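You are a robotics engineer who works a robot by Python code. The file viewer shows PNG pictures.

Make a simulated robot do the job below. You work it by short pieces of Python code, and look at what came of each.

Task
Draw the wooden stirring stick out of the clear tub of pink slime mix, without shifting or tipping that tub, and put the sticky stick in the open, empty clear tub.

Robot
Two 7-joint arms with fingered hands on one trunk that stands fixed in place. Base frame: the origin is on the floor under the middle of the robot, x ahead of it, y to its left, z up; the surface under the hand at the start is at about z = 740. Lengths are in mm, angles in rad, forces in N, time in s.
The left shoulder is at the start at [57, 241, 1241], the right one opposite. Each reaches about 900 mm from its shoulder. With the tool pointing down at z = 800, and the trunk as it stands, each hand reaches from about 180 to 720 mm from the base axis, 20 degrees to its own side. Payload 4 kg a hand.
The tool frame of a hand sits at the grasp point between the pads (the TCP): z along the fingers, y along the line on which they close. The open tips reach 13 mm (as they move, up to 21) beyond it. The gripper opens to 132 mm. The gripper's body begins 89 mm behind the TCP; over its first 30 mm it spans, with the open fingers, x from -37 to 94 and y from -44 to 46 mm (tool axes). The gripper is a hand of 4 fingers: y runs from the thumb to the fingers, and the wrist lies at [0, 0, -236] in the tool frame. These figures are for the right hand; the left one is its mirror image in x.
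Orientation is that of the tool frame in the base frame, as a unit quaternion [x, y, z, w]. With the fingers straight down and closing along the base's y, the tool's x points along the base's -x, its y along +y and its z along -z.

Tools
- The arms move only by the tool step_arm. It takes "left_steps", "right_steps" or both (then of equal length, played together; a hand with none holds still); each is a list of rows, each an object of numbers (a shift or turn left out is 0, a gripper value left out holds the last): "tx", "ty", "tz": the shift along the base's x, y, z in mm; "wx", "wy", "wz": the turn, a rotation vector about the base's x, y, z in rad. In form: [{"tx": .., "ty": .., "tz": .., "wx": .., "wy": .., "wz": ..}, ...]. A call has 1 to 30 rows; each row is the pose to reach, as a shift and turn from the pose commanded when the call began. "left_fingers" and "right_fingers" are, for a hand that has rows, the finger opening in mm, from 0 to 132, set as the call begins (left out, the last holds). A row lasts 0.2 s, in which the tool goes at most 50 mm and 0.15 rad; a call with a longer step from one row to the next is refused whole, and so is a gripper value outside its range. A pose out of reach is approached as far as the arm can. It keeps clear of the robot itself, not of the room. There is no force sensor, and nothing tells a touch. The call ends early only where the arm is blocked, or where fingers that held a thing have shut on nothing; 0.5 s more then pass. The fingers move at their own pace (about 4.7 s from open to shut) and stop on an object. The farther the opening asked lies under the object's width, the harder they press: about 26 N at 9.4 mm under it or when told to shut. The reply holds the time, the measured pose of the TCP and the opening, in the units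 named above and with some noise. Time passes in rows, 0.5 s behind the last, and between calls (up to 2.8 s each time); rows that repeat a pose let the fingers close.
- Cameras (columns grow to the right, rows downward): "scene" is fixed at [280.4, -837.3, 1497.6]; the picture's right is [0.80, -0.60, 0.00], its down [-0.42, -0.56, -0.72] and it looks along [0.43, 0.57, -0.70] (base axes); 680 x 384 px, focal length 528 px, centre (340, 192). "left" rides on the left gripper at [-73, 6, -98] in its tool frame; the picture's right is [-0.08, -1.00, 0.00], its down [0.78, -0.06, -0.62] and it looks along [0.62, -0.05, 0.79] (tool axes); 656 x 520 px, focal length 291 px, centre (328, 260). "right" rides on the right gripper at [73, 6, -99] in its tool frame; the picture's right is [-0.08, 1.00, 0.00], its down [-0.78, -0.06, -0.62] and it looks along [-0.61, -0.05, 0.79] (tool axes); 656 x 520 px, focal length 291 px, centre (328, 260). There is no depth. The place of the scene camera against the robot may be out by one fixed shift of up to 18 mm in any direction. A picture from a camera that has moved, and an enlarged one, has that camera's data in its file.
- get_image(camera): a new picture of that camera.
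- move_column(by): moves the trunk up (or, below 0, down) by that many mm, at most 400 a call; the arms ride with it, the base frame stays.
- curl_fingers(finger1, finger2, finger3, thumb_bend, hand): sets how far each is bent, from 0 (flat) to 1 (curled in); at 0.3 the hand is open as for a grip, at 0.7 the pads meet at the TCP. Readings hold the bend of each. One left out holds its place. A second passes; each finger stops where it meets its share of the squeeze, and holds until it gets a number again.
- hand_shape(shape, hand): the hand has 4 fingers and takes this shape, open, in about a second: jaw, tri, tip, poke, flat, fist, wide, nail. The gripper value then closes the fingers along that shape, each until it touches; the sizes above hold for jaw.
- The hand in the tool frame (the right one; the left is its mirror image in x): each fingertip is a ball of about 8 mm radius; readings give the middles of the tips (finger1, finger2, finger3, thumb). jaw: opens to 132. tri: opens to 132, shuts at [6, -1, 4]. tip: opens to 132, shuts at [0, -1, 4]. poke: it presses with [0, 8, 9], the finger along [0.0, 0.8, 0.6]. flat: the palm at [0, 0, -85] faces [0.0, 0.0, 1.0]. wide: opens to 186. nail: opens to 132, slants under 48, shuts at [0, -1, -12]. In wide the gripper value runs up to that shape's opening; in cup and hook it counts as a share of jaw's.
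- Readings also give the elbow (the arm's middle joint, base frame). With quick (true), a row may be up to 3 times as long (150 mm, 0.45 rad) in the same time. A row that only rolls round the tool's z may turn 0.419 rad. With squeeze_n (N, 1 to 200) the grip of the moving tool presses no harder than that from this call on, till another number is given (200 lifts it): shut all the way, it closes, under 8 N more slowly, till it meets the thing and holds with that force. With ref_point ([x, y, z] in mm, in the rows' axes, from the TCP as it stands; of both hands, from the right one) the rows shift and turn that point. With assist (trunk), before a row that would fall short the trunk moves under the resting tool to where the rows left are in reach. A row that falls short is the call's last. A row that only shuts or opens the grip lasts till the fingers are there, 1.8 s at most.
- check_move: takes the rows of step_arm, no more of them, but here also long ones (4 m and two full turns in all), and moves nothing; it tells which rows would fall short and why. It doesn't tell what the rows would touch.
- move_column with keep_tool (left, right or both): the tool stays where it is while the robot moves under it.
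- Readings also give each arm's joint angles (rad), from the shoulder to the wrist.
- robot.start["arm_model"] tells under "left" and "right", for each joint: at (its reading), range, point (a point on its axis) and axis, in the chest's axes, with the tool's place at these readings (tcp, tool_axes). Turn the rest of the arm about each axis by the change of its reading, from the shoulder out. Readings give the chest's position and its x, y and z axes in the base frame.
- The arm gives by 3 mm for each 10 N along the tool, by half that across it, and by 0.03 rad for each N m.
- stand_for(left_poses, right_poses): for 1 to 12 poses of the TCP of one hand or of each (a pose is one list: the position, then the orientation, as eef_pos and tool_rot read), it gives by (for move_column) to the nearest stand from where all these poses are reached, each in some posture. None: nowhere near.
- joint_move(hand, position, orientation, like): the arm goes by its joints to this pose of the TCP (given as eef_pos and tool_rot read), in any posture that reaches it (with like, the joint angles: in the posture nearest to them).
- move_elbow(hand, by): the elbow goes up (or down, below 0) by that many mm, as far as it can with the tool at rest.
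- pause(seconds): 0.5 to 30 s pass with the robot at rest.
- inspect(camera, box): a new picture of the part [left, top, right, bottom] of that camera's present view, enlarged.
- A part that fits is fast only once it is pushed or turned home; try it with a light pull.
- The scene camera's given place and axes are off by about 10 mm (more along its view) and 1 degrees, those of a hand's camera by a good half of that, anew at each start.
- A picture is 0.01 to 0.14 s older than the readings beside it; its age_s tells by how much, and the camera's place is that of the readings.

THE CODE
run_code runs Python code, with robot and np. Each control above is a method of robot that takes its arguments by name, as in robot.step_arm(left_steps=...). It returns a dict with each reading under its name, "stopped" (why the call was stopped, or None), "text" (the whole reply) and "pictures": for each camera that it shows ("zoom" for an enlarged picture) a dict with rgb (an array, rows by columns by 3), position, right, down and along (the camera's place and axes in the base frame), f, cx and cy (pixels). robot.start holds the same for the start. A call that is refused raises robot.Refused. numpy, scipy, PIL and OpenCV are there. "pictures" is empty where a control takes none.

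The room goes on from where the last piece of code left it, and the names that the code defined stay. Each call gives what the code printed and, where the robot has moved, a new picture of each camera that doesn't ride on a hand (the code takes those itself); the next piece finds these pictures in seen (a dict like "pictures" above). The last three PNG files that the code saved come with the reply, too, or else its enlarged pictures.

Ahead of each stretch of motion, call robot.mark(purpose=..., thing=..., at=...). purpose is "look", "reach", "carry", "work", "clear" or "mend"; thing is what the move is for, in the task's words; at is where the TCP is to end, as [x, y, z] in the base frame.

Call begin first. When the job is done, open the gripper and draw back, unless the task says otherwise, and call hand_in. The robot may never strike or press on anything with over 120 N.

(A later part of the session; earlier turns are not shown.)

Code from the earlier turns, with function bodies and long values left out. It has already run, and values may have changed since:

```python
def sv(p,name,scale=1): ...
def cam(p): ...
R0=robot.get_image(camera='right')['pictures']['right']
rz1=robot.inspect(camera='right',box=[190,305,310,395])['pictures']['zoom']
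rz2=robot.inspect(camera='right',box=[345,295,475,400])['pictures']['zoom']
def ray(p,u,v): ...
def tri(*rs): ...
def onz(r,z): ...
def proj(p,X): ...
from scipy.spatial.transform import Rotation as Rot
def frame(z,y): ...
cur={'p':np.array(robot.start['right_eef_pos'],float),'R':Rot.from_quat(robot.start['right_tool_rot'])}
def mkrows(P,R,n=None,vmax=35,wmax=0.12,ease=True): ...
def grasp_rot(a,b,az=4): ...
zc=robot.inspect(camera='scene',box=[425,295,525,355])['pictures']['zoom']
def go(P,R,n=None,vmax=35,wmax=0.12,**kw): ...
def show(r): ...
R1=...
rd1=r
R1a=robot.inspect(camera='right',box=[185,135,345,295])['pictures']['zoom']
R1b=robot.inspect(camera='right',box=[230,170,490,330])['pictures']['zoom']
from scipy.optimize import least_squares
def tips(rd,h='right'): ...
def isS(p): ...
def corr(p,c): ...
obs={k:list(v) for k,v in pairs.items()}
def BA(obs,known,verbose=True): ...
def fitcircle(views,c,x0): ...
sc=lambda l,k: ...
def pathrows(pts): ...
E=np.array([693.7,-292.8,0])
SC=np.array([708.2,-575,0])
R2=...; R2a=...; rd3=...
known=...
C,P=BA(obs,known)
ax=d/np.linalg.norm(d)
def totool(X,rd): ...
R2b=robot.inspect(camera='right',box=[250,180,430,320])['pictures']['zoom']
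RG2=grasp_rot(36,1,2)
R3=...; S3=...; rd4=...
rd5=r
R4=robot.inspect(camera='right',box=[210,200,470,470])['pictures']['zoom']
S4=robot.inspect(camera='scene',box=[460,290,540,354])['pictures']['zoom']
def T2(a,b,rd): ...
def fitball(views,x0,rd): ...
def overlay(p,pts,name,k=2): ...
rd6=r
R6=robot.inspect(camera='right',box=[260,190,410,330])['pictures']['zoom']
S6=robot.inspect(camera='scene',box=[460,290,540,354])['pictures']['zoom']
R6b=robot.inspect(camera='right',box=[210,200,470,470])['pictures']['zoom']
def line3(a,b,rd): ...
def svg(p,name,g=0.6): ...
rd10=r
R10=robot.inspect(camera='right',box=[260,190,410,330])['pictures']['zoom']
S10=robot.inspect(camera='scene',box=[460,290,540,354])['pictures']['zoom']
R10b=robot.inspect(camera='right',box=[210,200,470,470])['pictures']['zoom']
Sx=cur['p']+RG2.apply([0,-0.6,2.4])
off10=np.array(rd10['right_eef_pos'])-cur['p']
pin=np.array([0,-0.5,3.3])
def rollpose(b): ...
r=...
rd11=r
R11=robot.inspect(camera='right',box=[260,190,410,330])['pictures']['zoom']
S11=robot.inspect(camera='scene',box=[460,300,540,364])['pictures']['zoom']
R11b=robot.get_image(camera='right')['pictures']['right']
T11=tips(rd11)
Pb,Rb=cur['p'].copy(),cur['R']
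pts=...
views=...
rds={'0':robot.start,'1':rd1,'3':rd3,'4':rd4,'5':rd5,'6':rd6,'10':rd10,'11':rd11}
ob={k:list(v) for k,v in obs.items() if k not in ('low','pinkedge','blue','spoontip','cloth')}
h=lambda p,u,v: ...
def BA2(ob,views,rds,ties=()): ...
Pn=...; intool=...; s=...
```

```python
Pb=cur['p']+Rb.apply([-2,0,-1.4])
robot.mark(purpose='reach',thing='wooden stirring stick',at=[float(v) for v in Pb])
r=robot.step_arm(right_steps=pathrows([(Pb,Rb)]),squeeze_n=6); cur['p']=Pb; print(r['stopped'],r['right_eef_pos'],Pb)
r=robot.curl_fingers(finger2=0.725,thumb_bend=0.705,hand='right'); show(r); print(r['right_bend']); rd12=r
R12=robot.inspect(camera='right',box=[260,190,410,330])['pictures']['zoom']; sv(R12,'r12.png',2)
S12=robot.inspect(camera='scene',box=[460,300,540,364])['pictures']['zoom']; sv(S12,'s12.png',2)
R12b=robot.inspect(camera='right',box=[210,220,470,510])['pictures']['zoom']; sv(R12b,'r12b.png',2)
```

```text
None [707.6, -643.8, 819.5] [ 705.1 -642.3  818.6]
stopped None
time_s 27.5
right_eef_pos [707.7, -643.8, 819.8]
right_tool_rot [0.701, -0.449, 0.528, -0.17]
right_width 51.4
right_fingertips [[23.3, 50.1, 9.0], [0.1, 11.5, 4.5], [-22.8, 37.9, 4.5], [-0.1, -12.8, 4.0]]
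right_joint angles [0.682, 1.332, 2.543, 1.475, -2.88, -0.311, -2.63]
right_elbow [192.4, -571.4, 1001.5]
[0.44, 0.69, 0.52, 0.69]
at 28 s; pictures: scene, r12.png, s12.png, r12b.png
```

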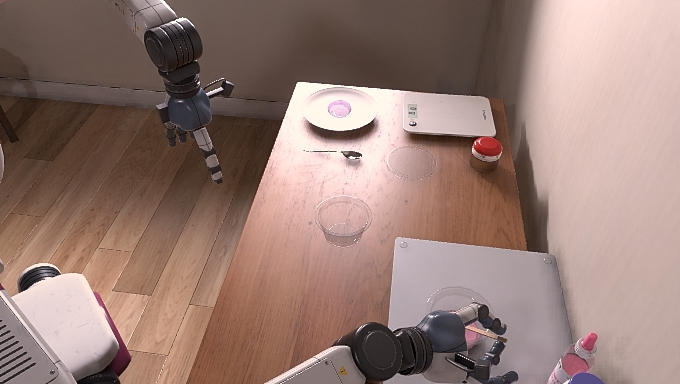

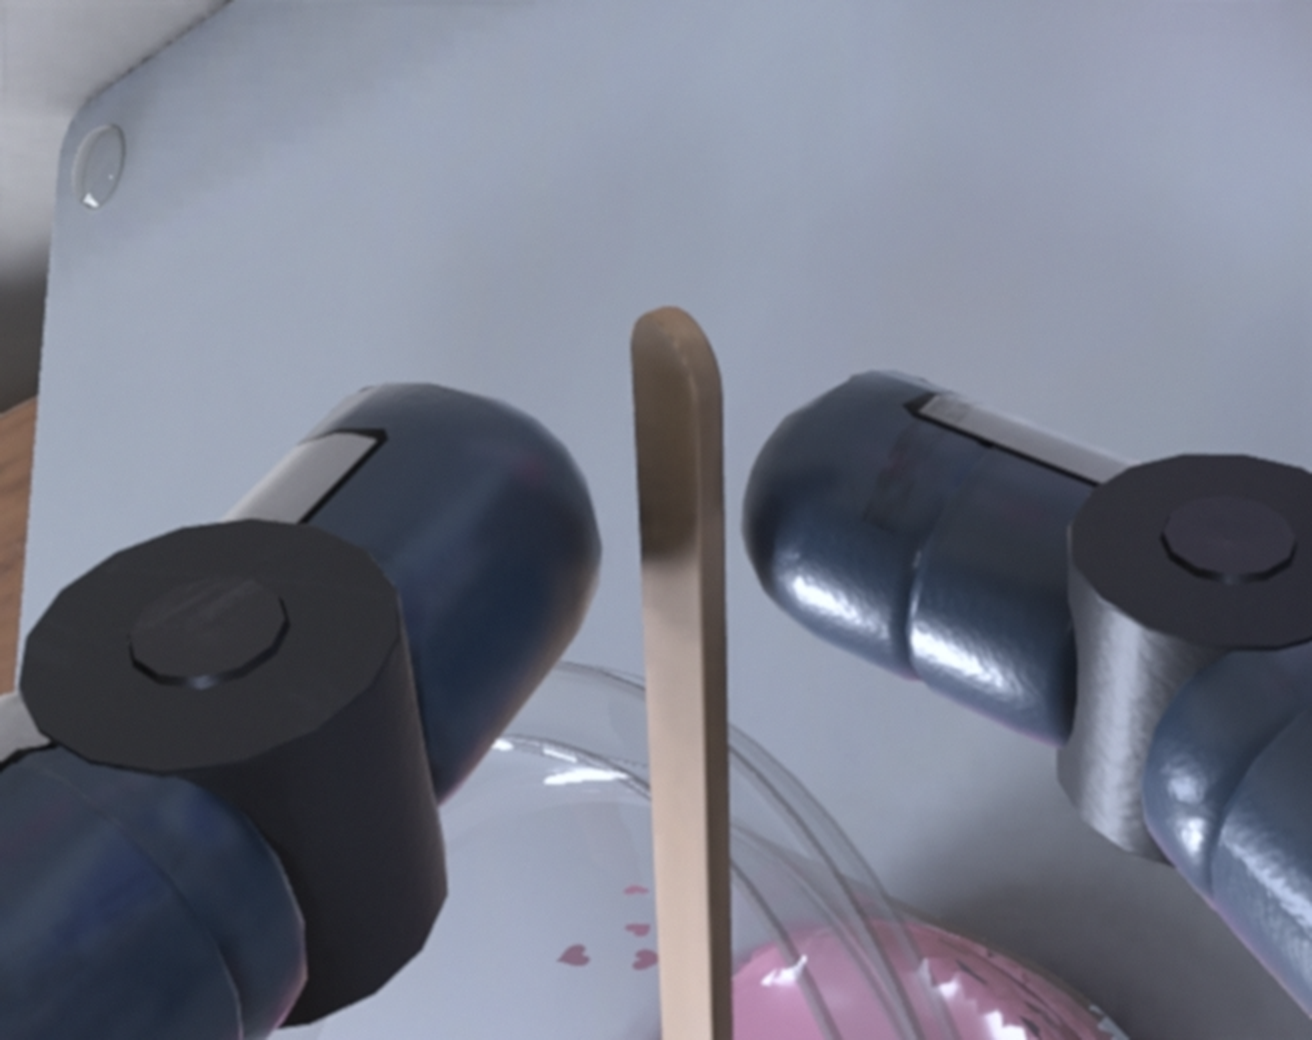

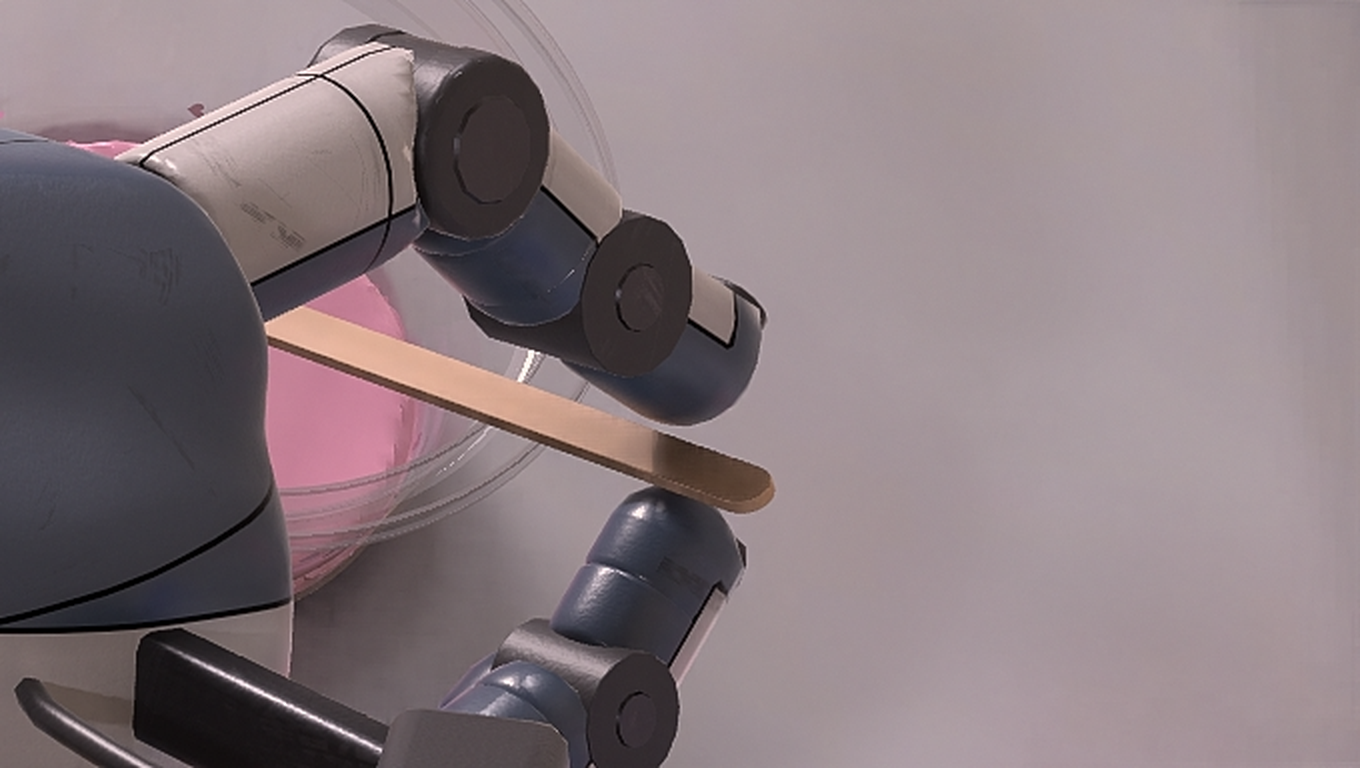

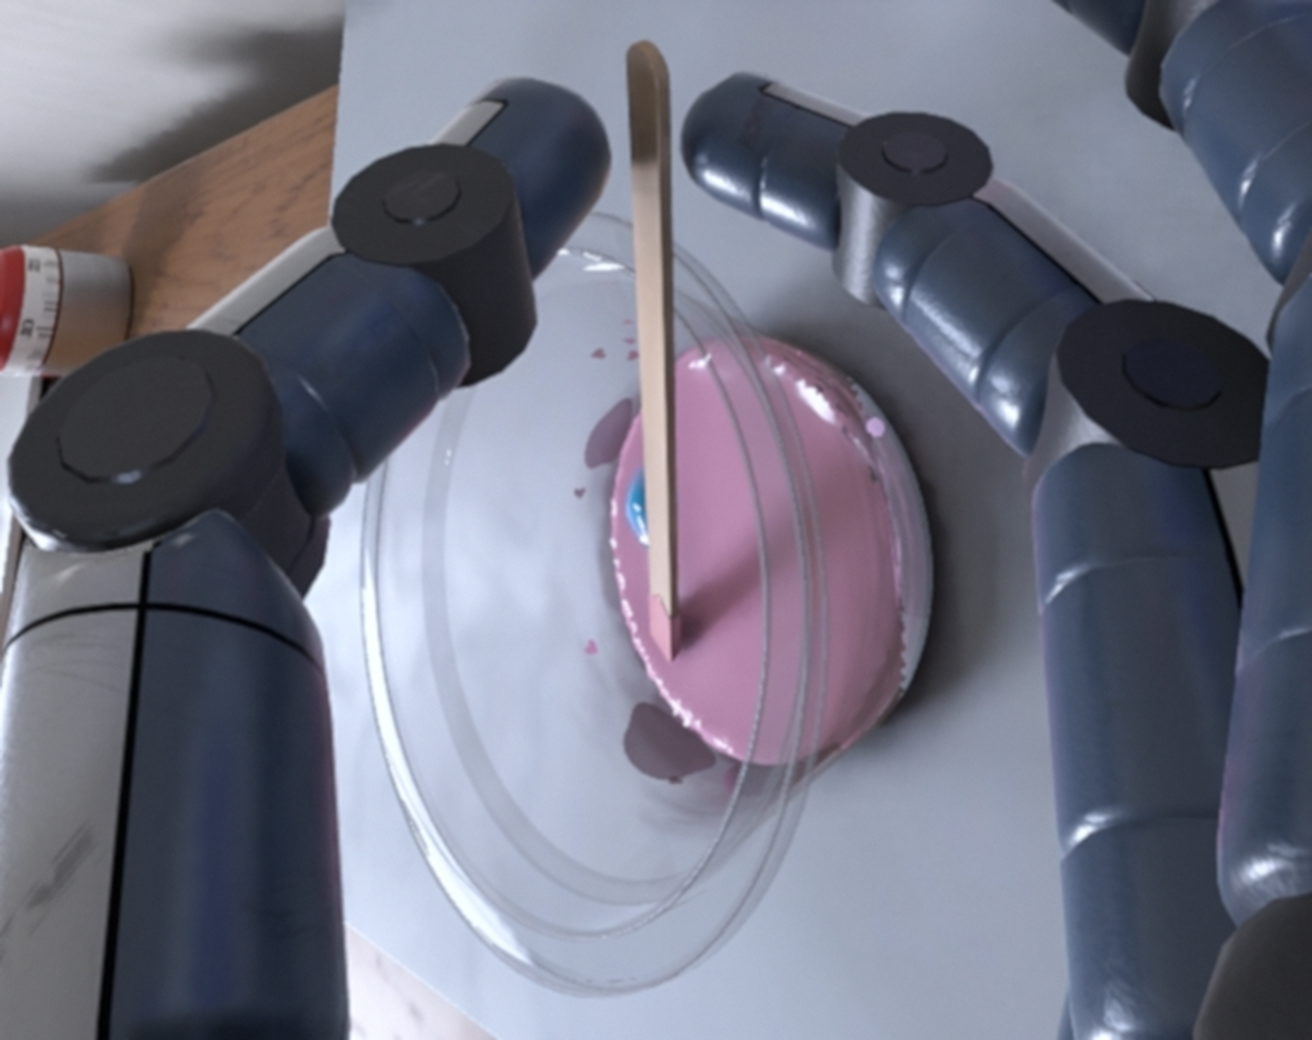

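```python
r=robot.pause(seconds=1.0); show(r); print(r['right_bend']); rd13=r
R13=robot.inspect(camera='right',box=[260,190,410,330])['pictures']['zoom']; sv(R13,'r13.png',2)
S13=robot.inspect(camera='scene',box=[460,300,540,364])['pictures']['zoom']; sv(S13,'s13.png',2)
R13b=robot.inspect(camera='right',box=[210,220,470,510])['pictures']['zoom']; sv(R13b,'r13b.png',2)
```

```text
stopped None
time_s 28.5
right_eef_pos [707.7, -643.8, 819.9]
right_tool_rot [0.701, -0.449, 0.528, -0.17]
right_width 49.0
right_fingertips [[23.3, 50.1, 9.0], [0.4, 7.0, 3.9], [-22.8, 37.9, 4.5], [-0.2, -8.8, 3.5]]
right_joint angles [0.682, 1.332, 2.543, 1.475, -2.88, -0.311, -2.63]
right_elbow [192.4, -571.4, 1001.5]
[0.44, 0.7, 0.52, 0.7]
at 29 s; pictures: scene, r13.png, s13.png, r13b.png
```

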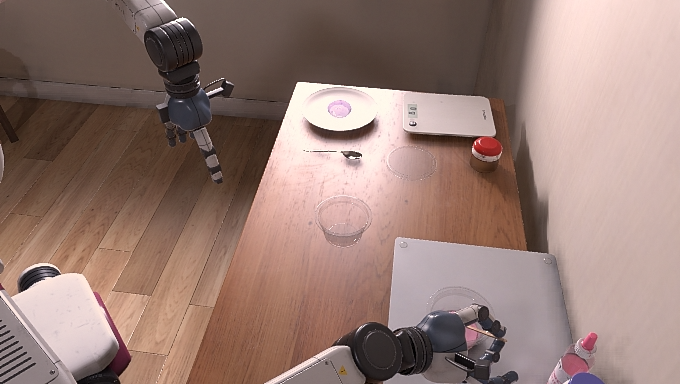

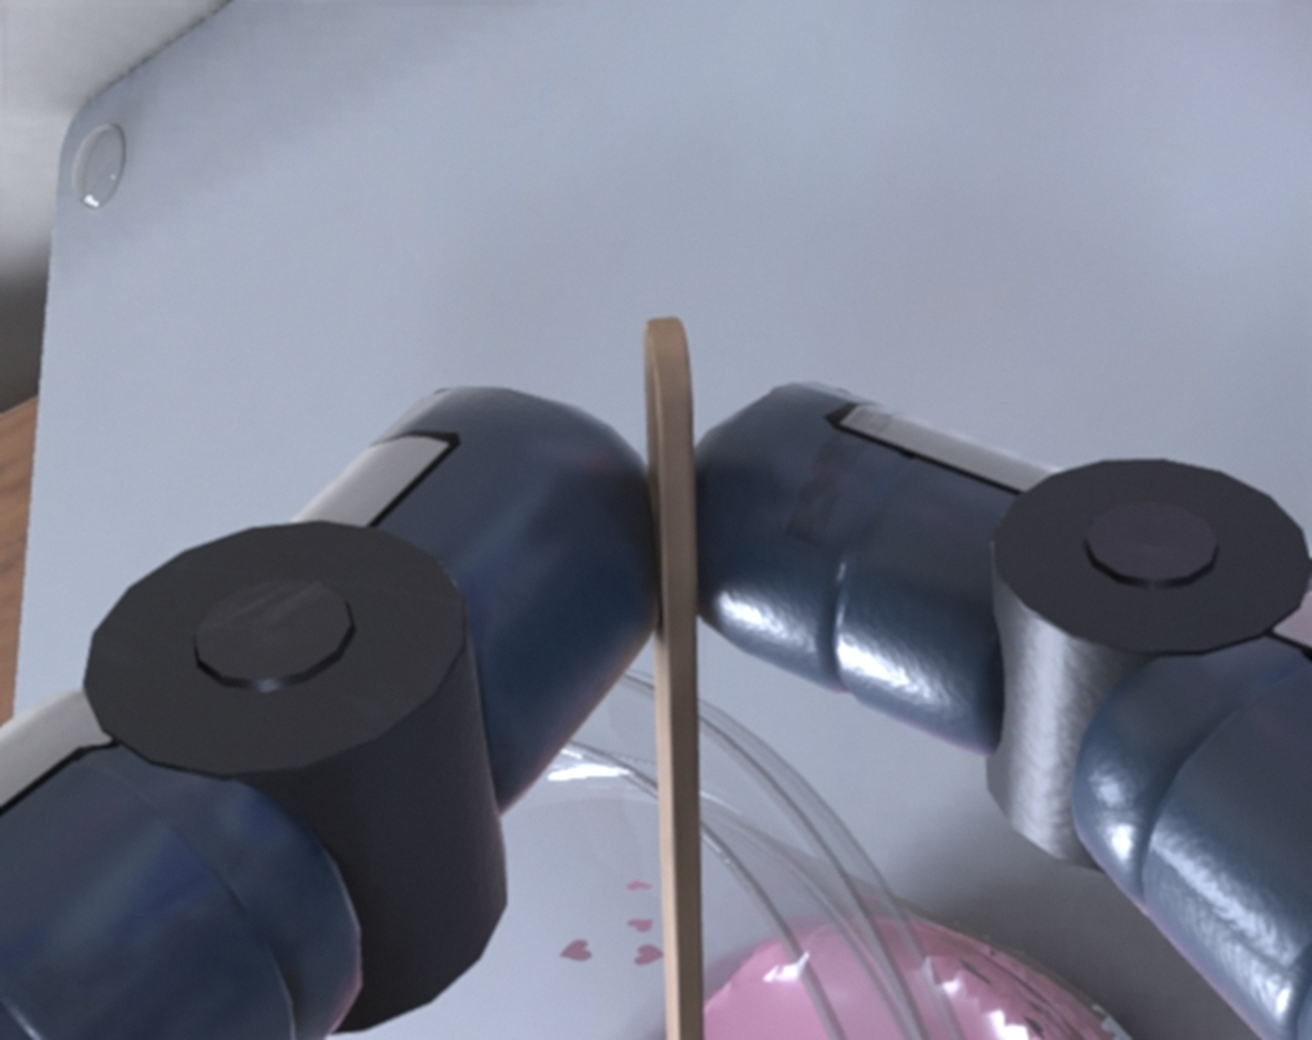

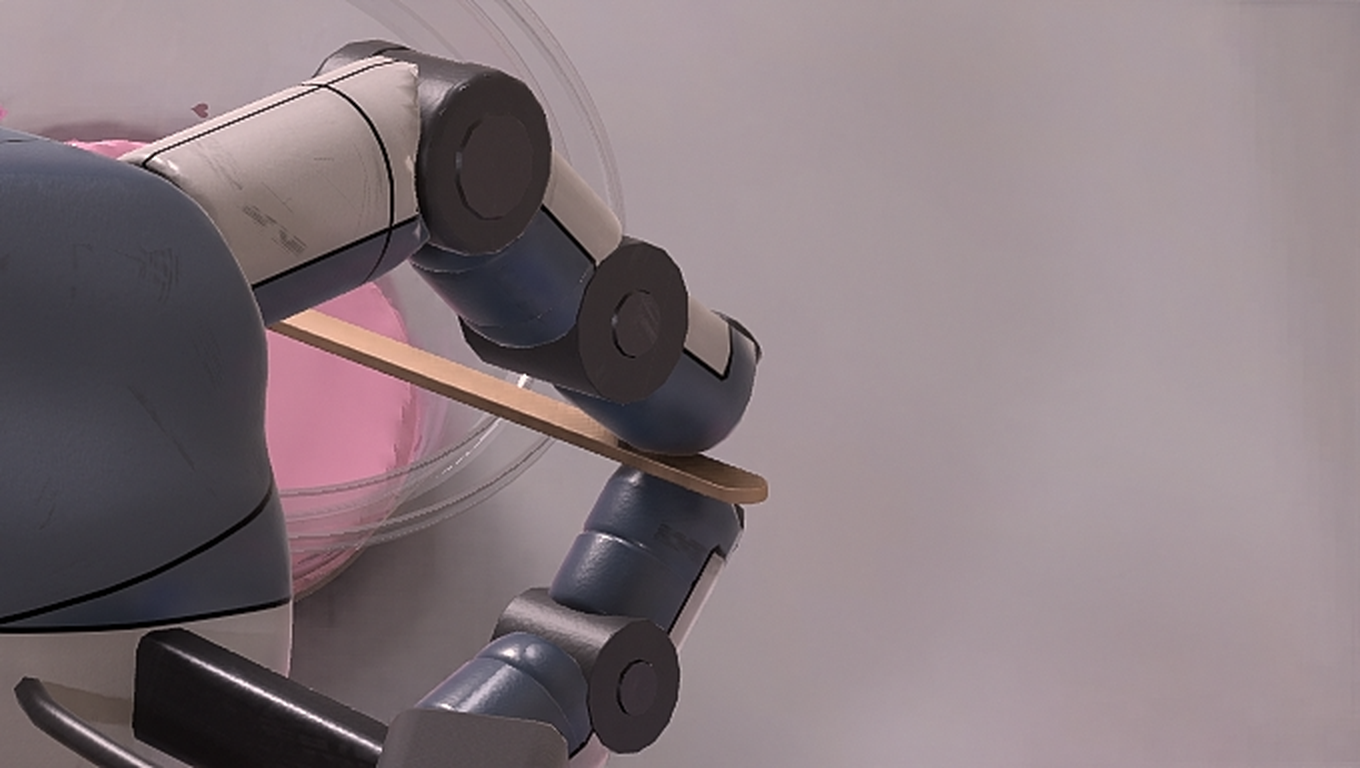

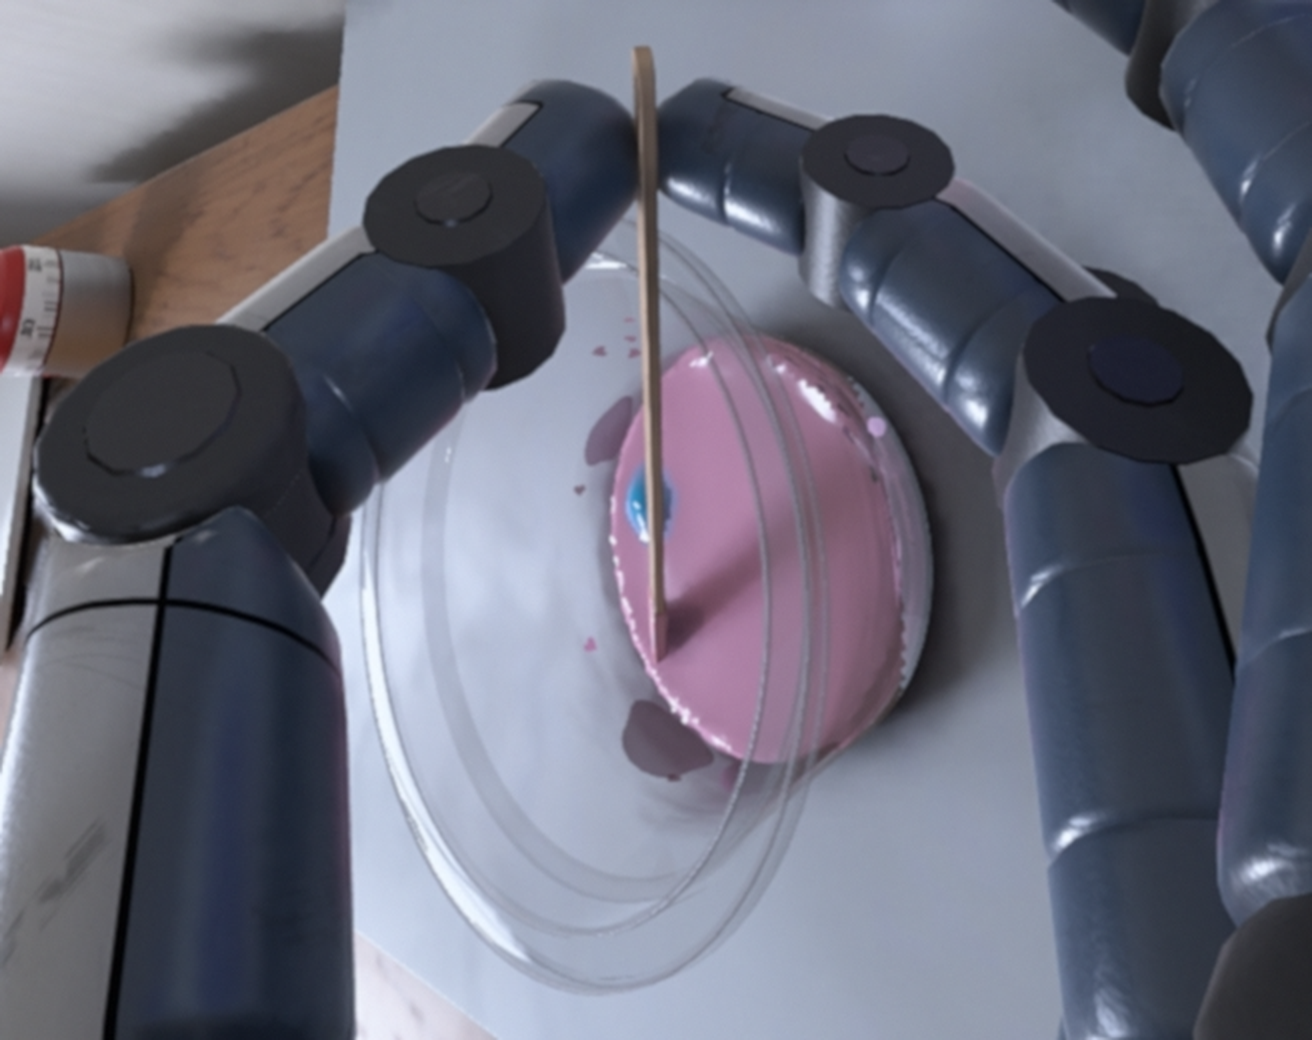

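```python
Pb=cur['p'].copy()
robot.mark(purpose='work',thing='wooden stirring stick',at=[float(v) for v in Pb+[0,-8,28]])
pts=[(Pb+np.array(d),Rb) for d in ([0,-0.5,2],[0,-1.5,4.5],[0,-3,7.5],[0,-4.5,11],[0,-6,15],[0,-7,19.5],[0,-8,24],[0,-8,28])]
rows=pathrows(pts); print(robot.check_move(right_steps=rows)['text'][:100])
r=robot.step_arm(right_steps=rows); cur['p']=pts[-1][0]; show(r); rd14=r
S14=robot.inspect(camera='scene',box=[420,270,540,364])['pictures']['zoom']; sv(S14,'s14.png',2)
R14b=robot.inspect(camera='right',box=[210,220,470,510])['pictures']['zoom']; sv(R14b,'r14b.png',2)
```

```text
every row is in reach
right fingertips at the last pose, as now bent (base frame): [[694.0, -698.0, 
stopped None
time_s 30.5
right_eef_pos [706.3, -650.8, 847.4]
right_tool_rot [0.701, -0.449, 0.528, -0.17]
right_width 48.9
right_fingertips [[23.3, 50.1, 9.0], [0.4, 7.0, 3.9], [-22.8, 37.9, 4.5], [0.0, -10.1, 4.4]]
right_joint angles [0.86, 1.414, 2.342, 1.496, -2.84, -0.304, -2.581]
right_elbow [192.4, -575.5, 1033.8]
at 31 s; pictures: scene, s14.png, r14b.png
```

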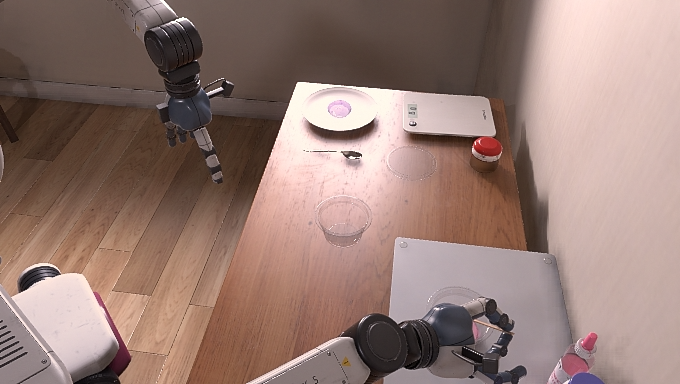

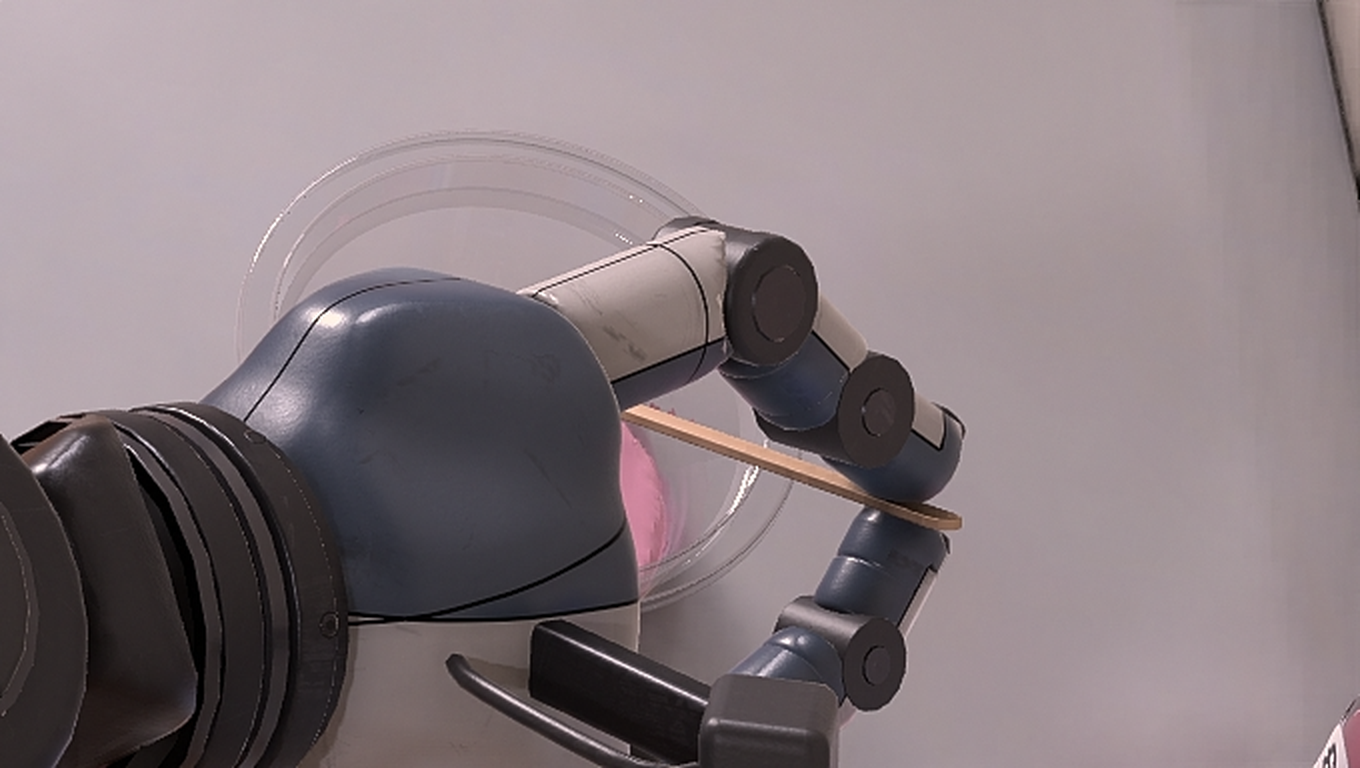

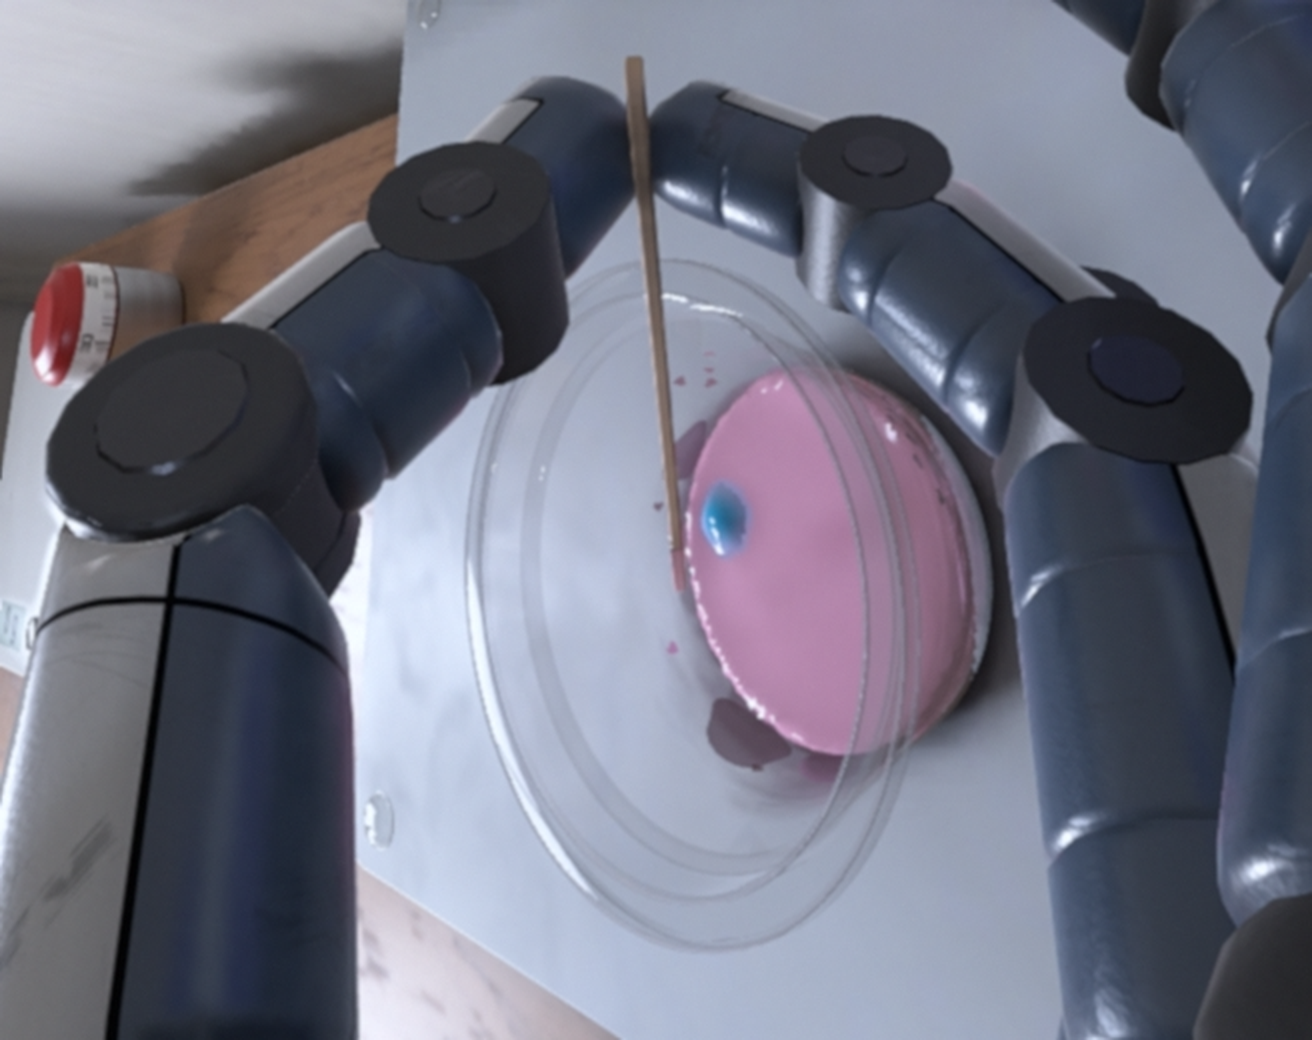

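```python
C2=s.x[:12].copy()
R14=robot.inspect(camera='right',box=[260,190,410,330])['pictures']['zoom']; svg(R14,'r14.png',0.7)
R14c=robot.inspect(camera='right',box=[290,320,400,410])['pictures']['zoom']; sv(R14c,'r14c.png',2)
S14b=robot.inspect(camera='scene',box=[460,295,540,359])['pictures']['zoom']; svg(S14b,'s14b.png',0.7)
# rays of the hand camera in the (near true) tool frame
p0=corr(R10,C); Rt=Rot.from_quat(rd10['right_tool_rot']).inv()
def tray(p,u,v):
    d=p0['along']+p0['right']*(u/2-p['cx'])/p['f']+p0['down']*(v/2-p['cy'])/p['f']
    return totool(p0['position'],rd10),Rt.apply(d/np.linalg.norm(d))
def atdist(r_,c,L):
    o,d=r_; b=d@(o-c); t=-b+np.sqrt(b*b-((o-c)@(o-c)-L*L)); return o+t*d
pv=np.array([0,0.5,4.5])
for nm,p,uv in (('12',R12b,(664,604)),('13',R13b,(659,606)),('14',R14b,(675,546))):
    X=atdist(tray(p,*uv),pv,99.5); print(nm,X,np.degrees(np.arctan2(X[2]-pv[2],-X[0])))
X=atdist(tray(R14b,681,591),pv,122);print(X,np.degrees(np.arctan2(X[2]-pv[2],-X[0])))
```

```text
12 [-99.4  -2.1   0.2] -2.4788169872982864
13 [-99.3  -3.   -0.2] -2.6831693680640067
14 [-99.3   0.4  11.3] 3.9072998918960105
[-121.6    0.6   14.6] 4.763912918619777
at 31 s; pictures: r14.png, r14c.png, s14b.png
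```

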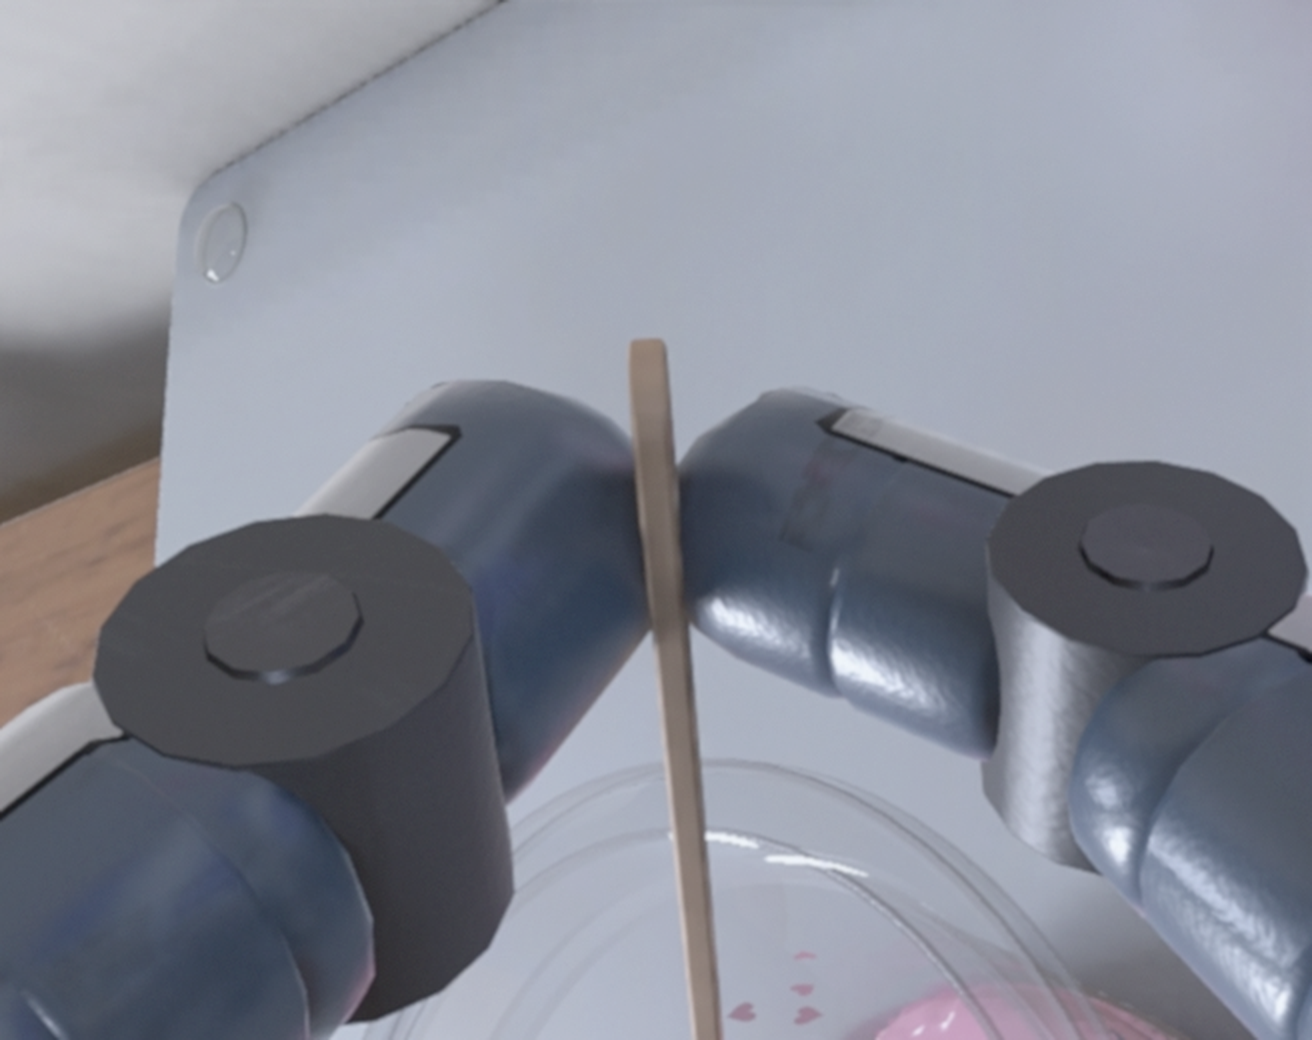

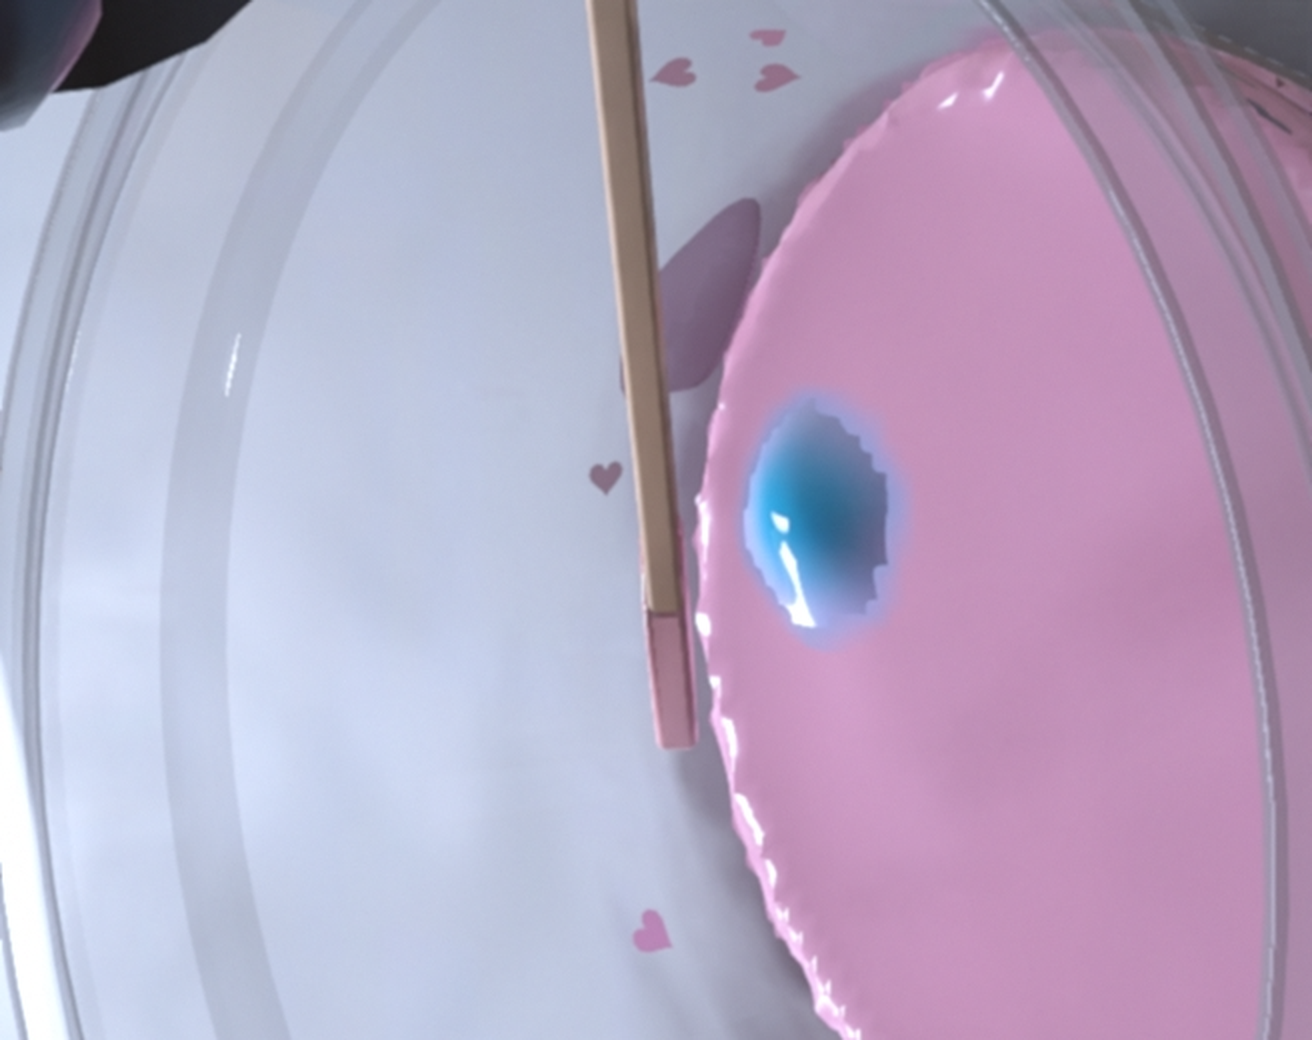

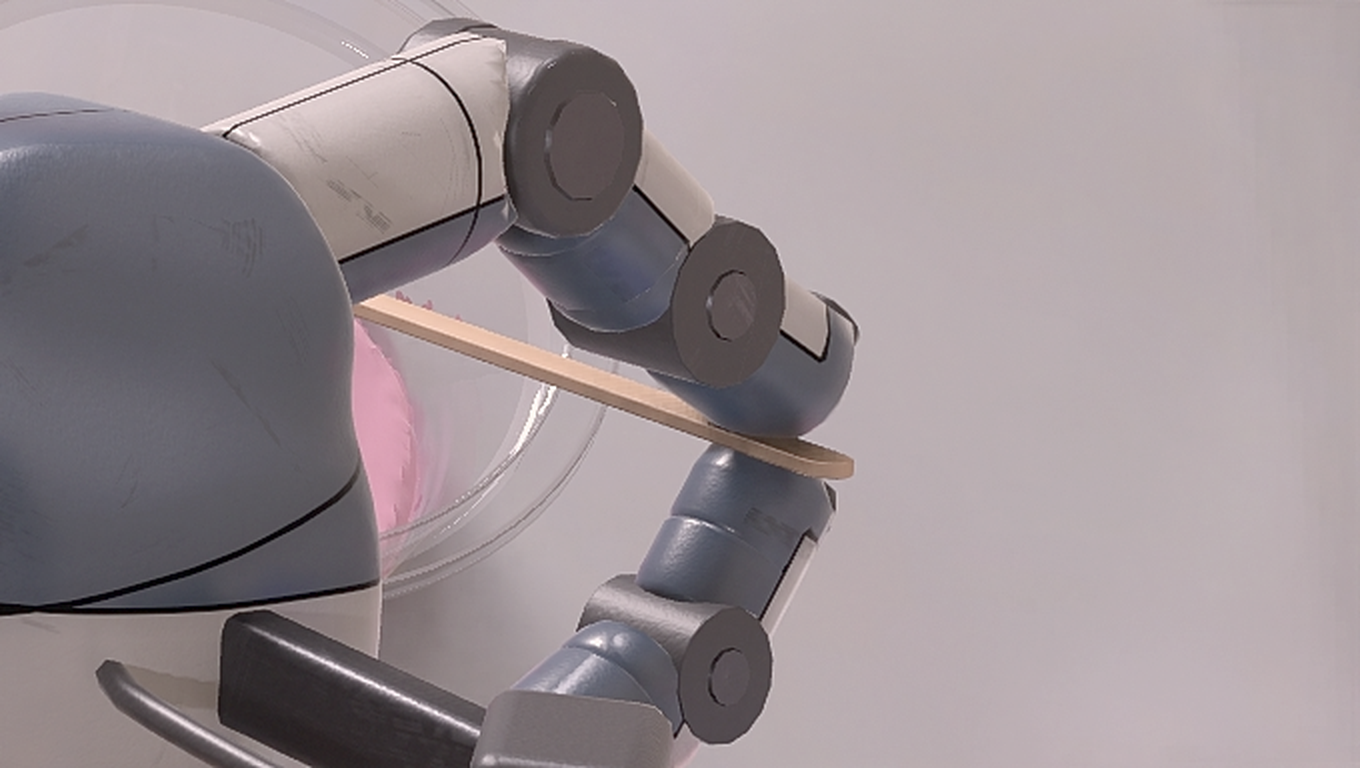

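```python
P0=cur['p'].copy(); P1=np.array([722,-354,893.])
pts=[(P0+[0,0,8],Rb),(P0+[0,1,21],Rb),(P0+[0,4,36],Rb),(P0+[0,11,50],Rb)]
Pm=P0+[0,11,50]
ss=[0.05,0.13,0.24,0.37,0.51,0.65,0.78,0.89,0.96,1.0]; zz=[906,910,911,911,910,908,905,901,896,893]
for k,zv in zip(ss,zz):
    Q=Pm+(P1-Pm)*k; Q[2]=zv; pts.append((Q,Rot.from_euler('z',42*k,degrees=True)*Rb))
Rp=pts[-1][1]
c=robot.check_move(right_steps=pathrows(pts+[(P1-[0,0,78],Rp)]))['text']; print(c[:200])
if c.startswith('every'):
    robot.mark(purpose='carry',thing='sticky stick to the empty clear tub',at=[722,-354,820])
    r=robot.step_arm(right_steps=pathrows(pts)); cur['p'],cur['R']=pts[-1]; show(r); rd15=r
    S15=robot.inspect(camera='scene',box=[295,165,435,265])['pictures']['zoom']; sv(S15,'s15.png',2)
    R15b=robot.inspect(camera='right',box=[210,220,470,510])['pictures']['zoom']; sv(R15b,'r15b.png',2)
    R15=robot.inspect(camera='right',box=[260,190,410,330])['pictures']['zoom']; svg(R15,'r15.png',0.7)
```

```text
every row is in reach
right fingertips at the last pose, as now bent (base frame): [[747.0, -399.0, 790.0], [728.0, -358.0, 809.0], [717.0, -366.0, 773.0], [728.0, -346.0, 821.0]]
stopped None
time_s 34.2
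right_eef_pos [725.5, -353.3, 894.3]
right_tool_rot [0.816, -0.167, 0.43, -0.349]
right_width 48.9
right_fingertips [[23.3, 50.1, 9.0], [0.4, 7.0, 3.9], [-22.8, 37.9, 4.5], [0.0, -10.1, 4.4]]
right_joint angles [2.26, 1.278, 0.862, 1.798, -2.48, -0.009, -2.906]
right_elbow [259.4, -563.8, 1108.7]
at 34 s; pictures: scene, s15.png, r15b.png, r15.png
```

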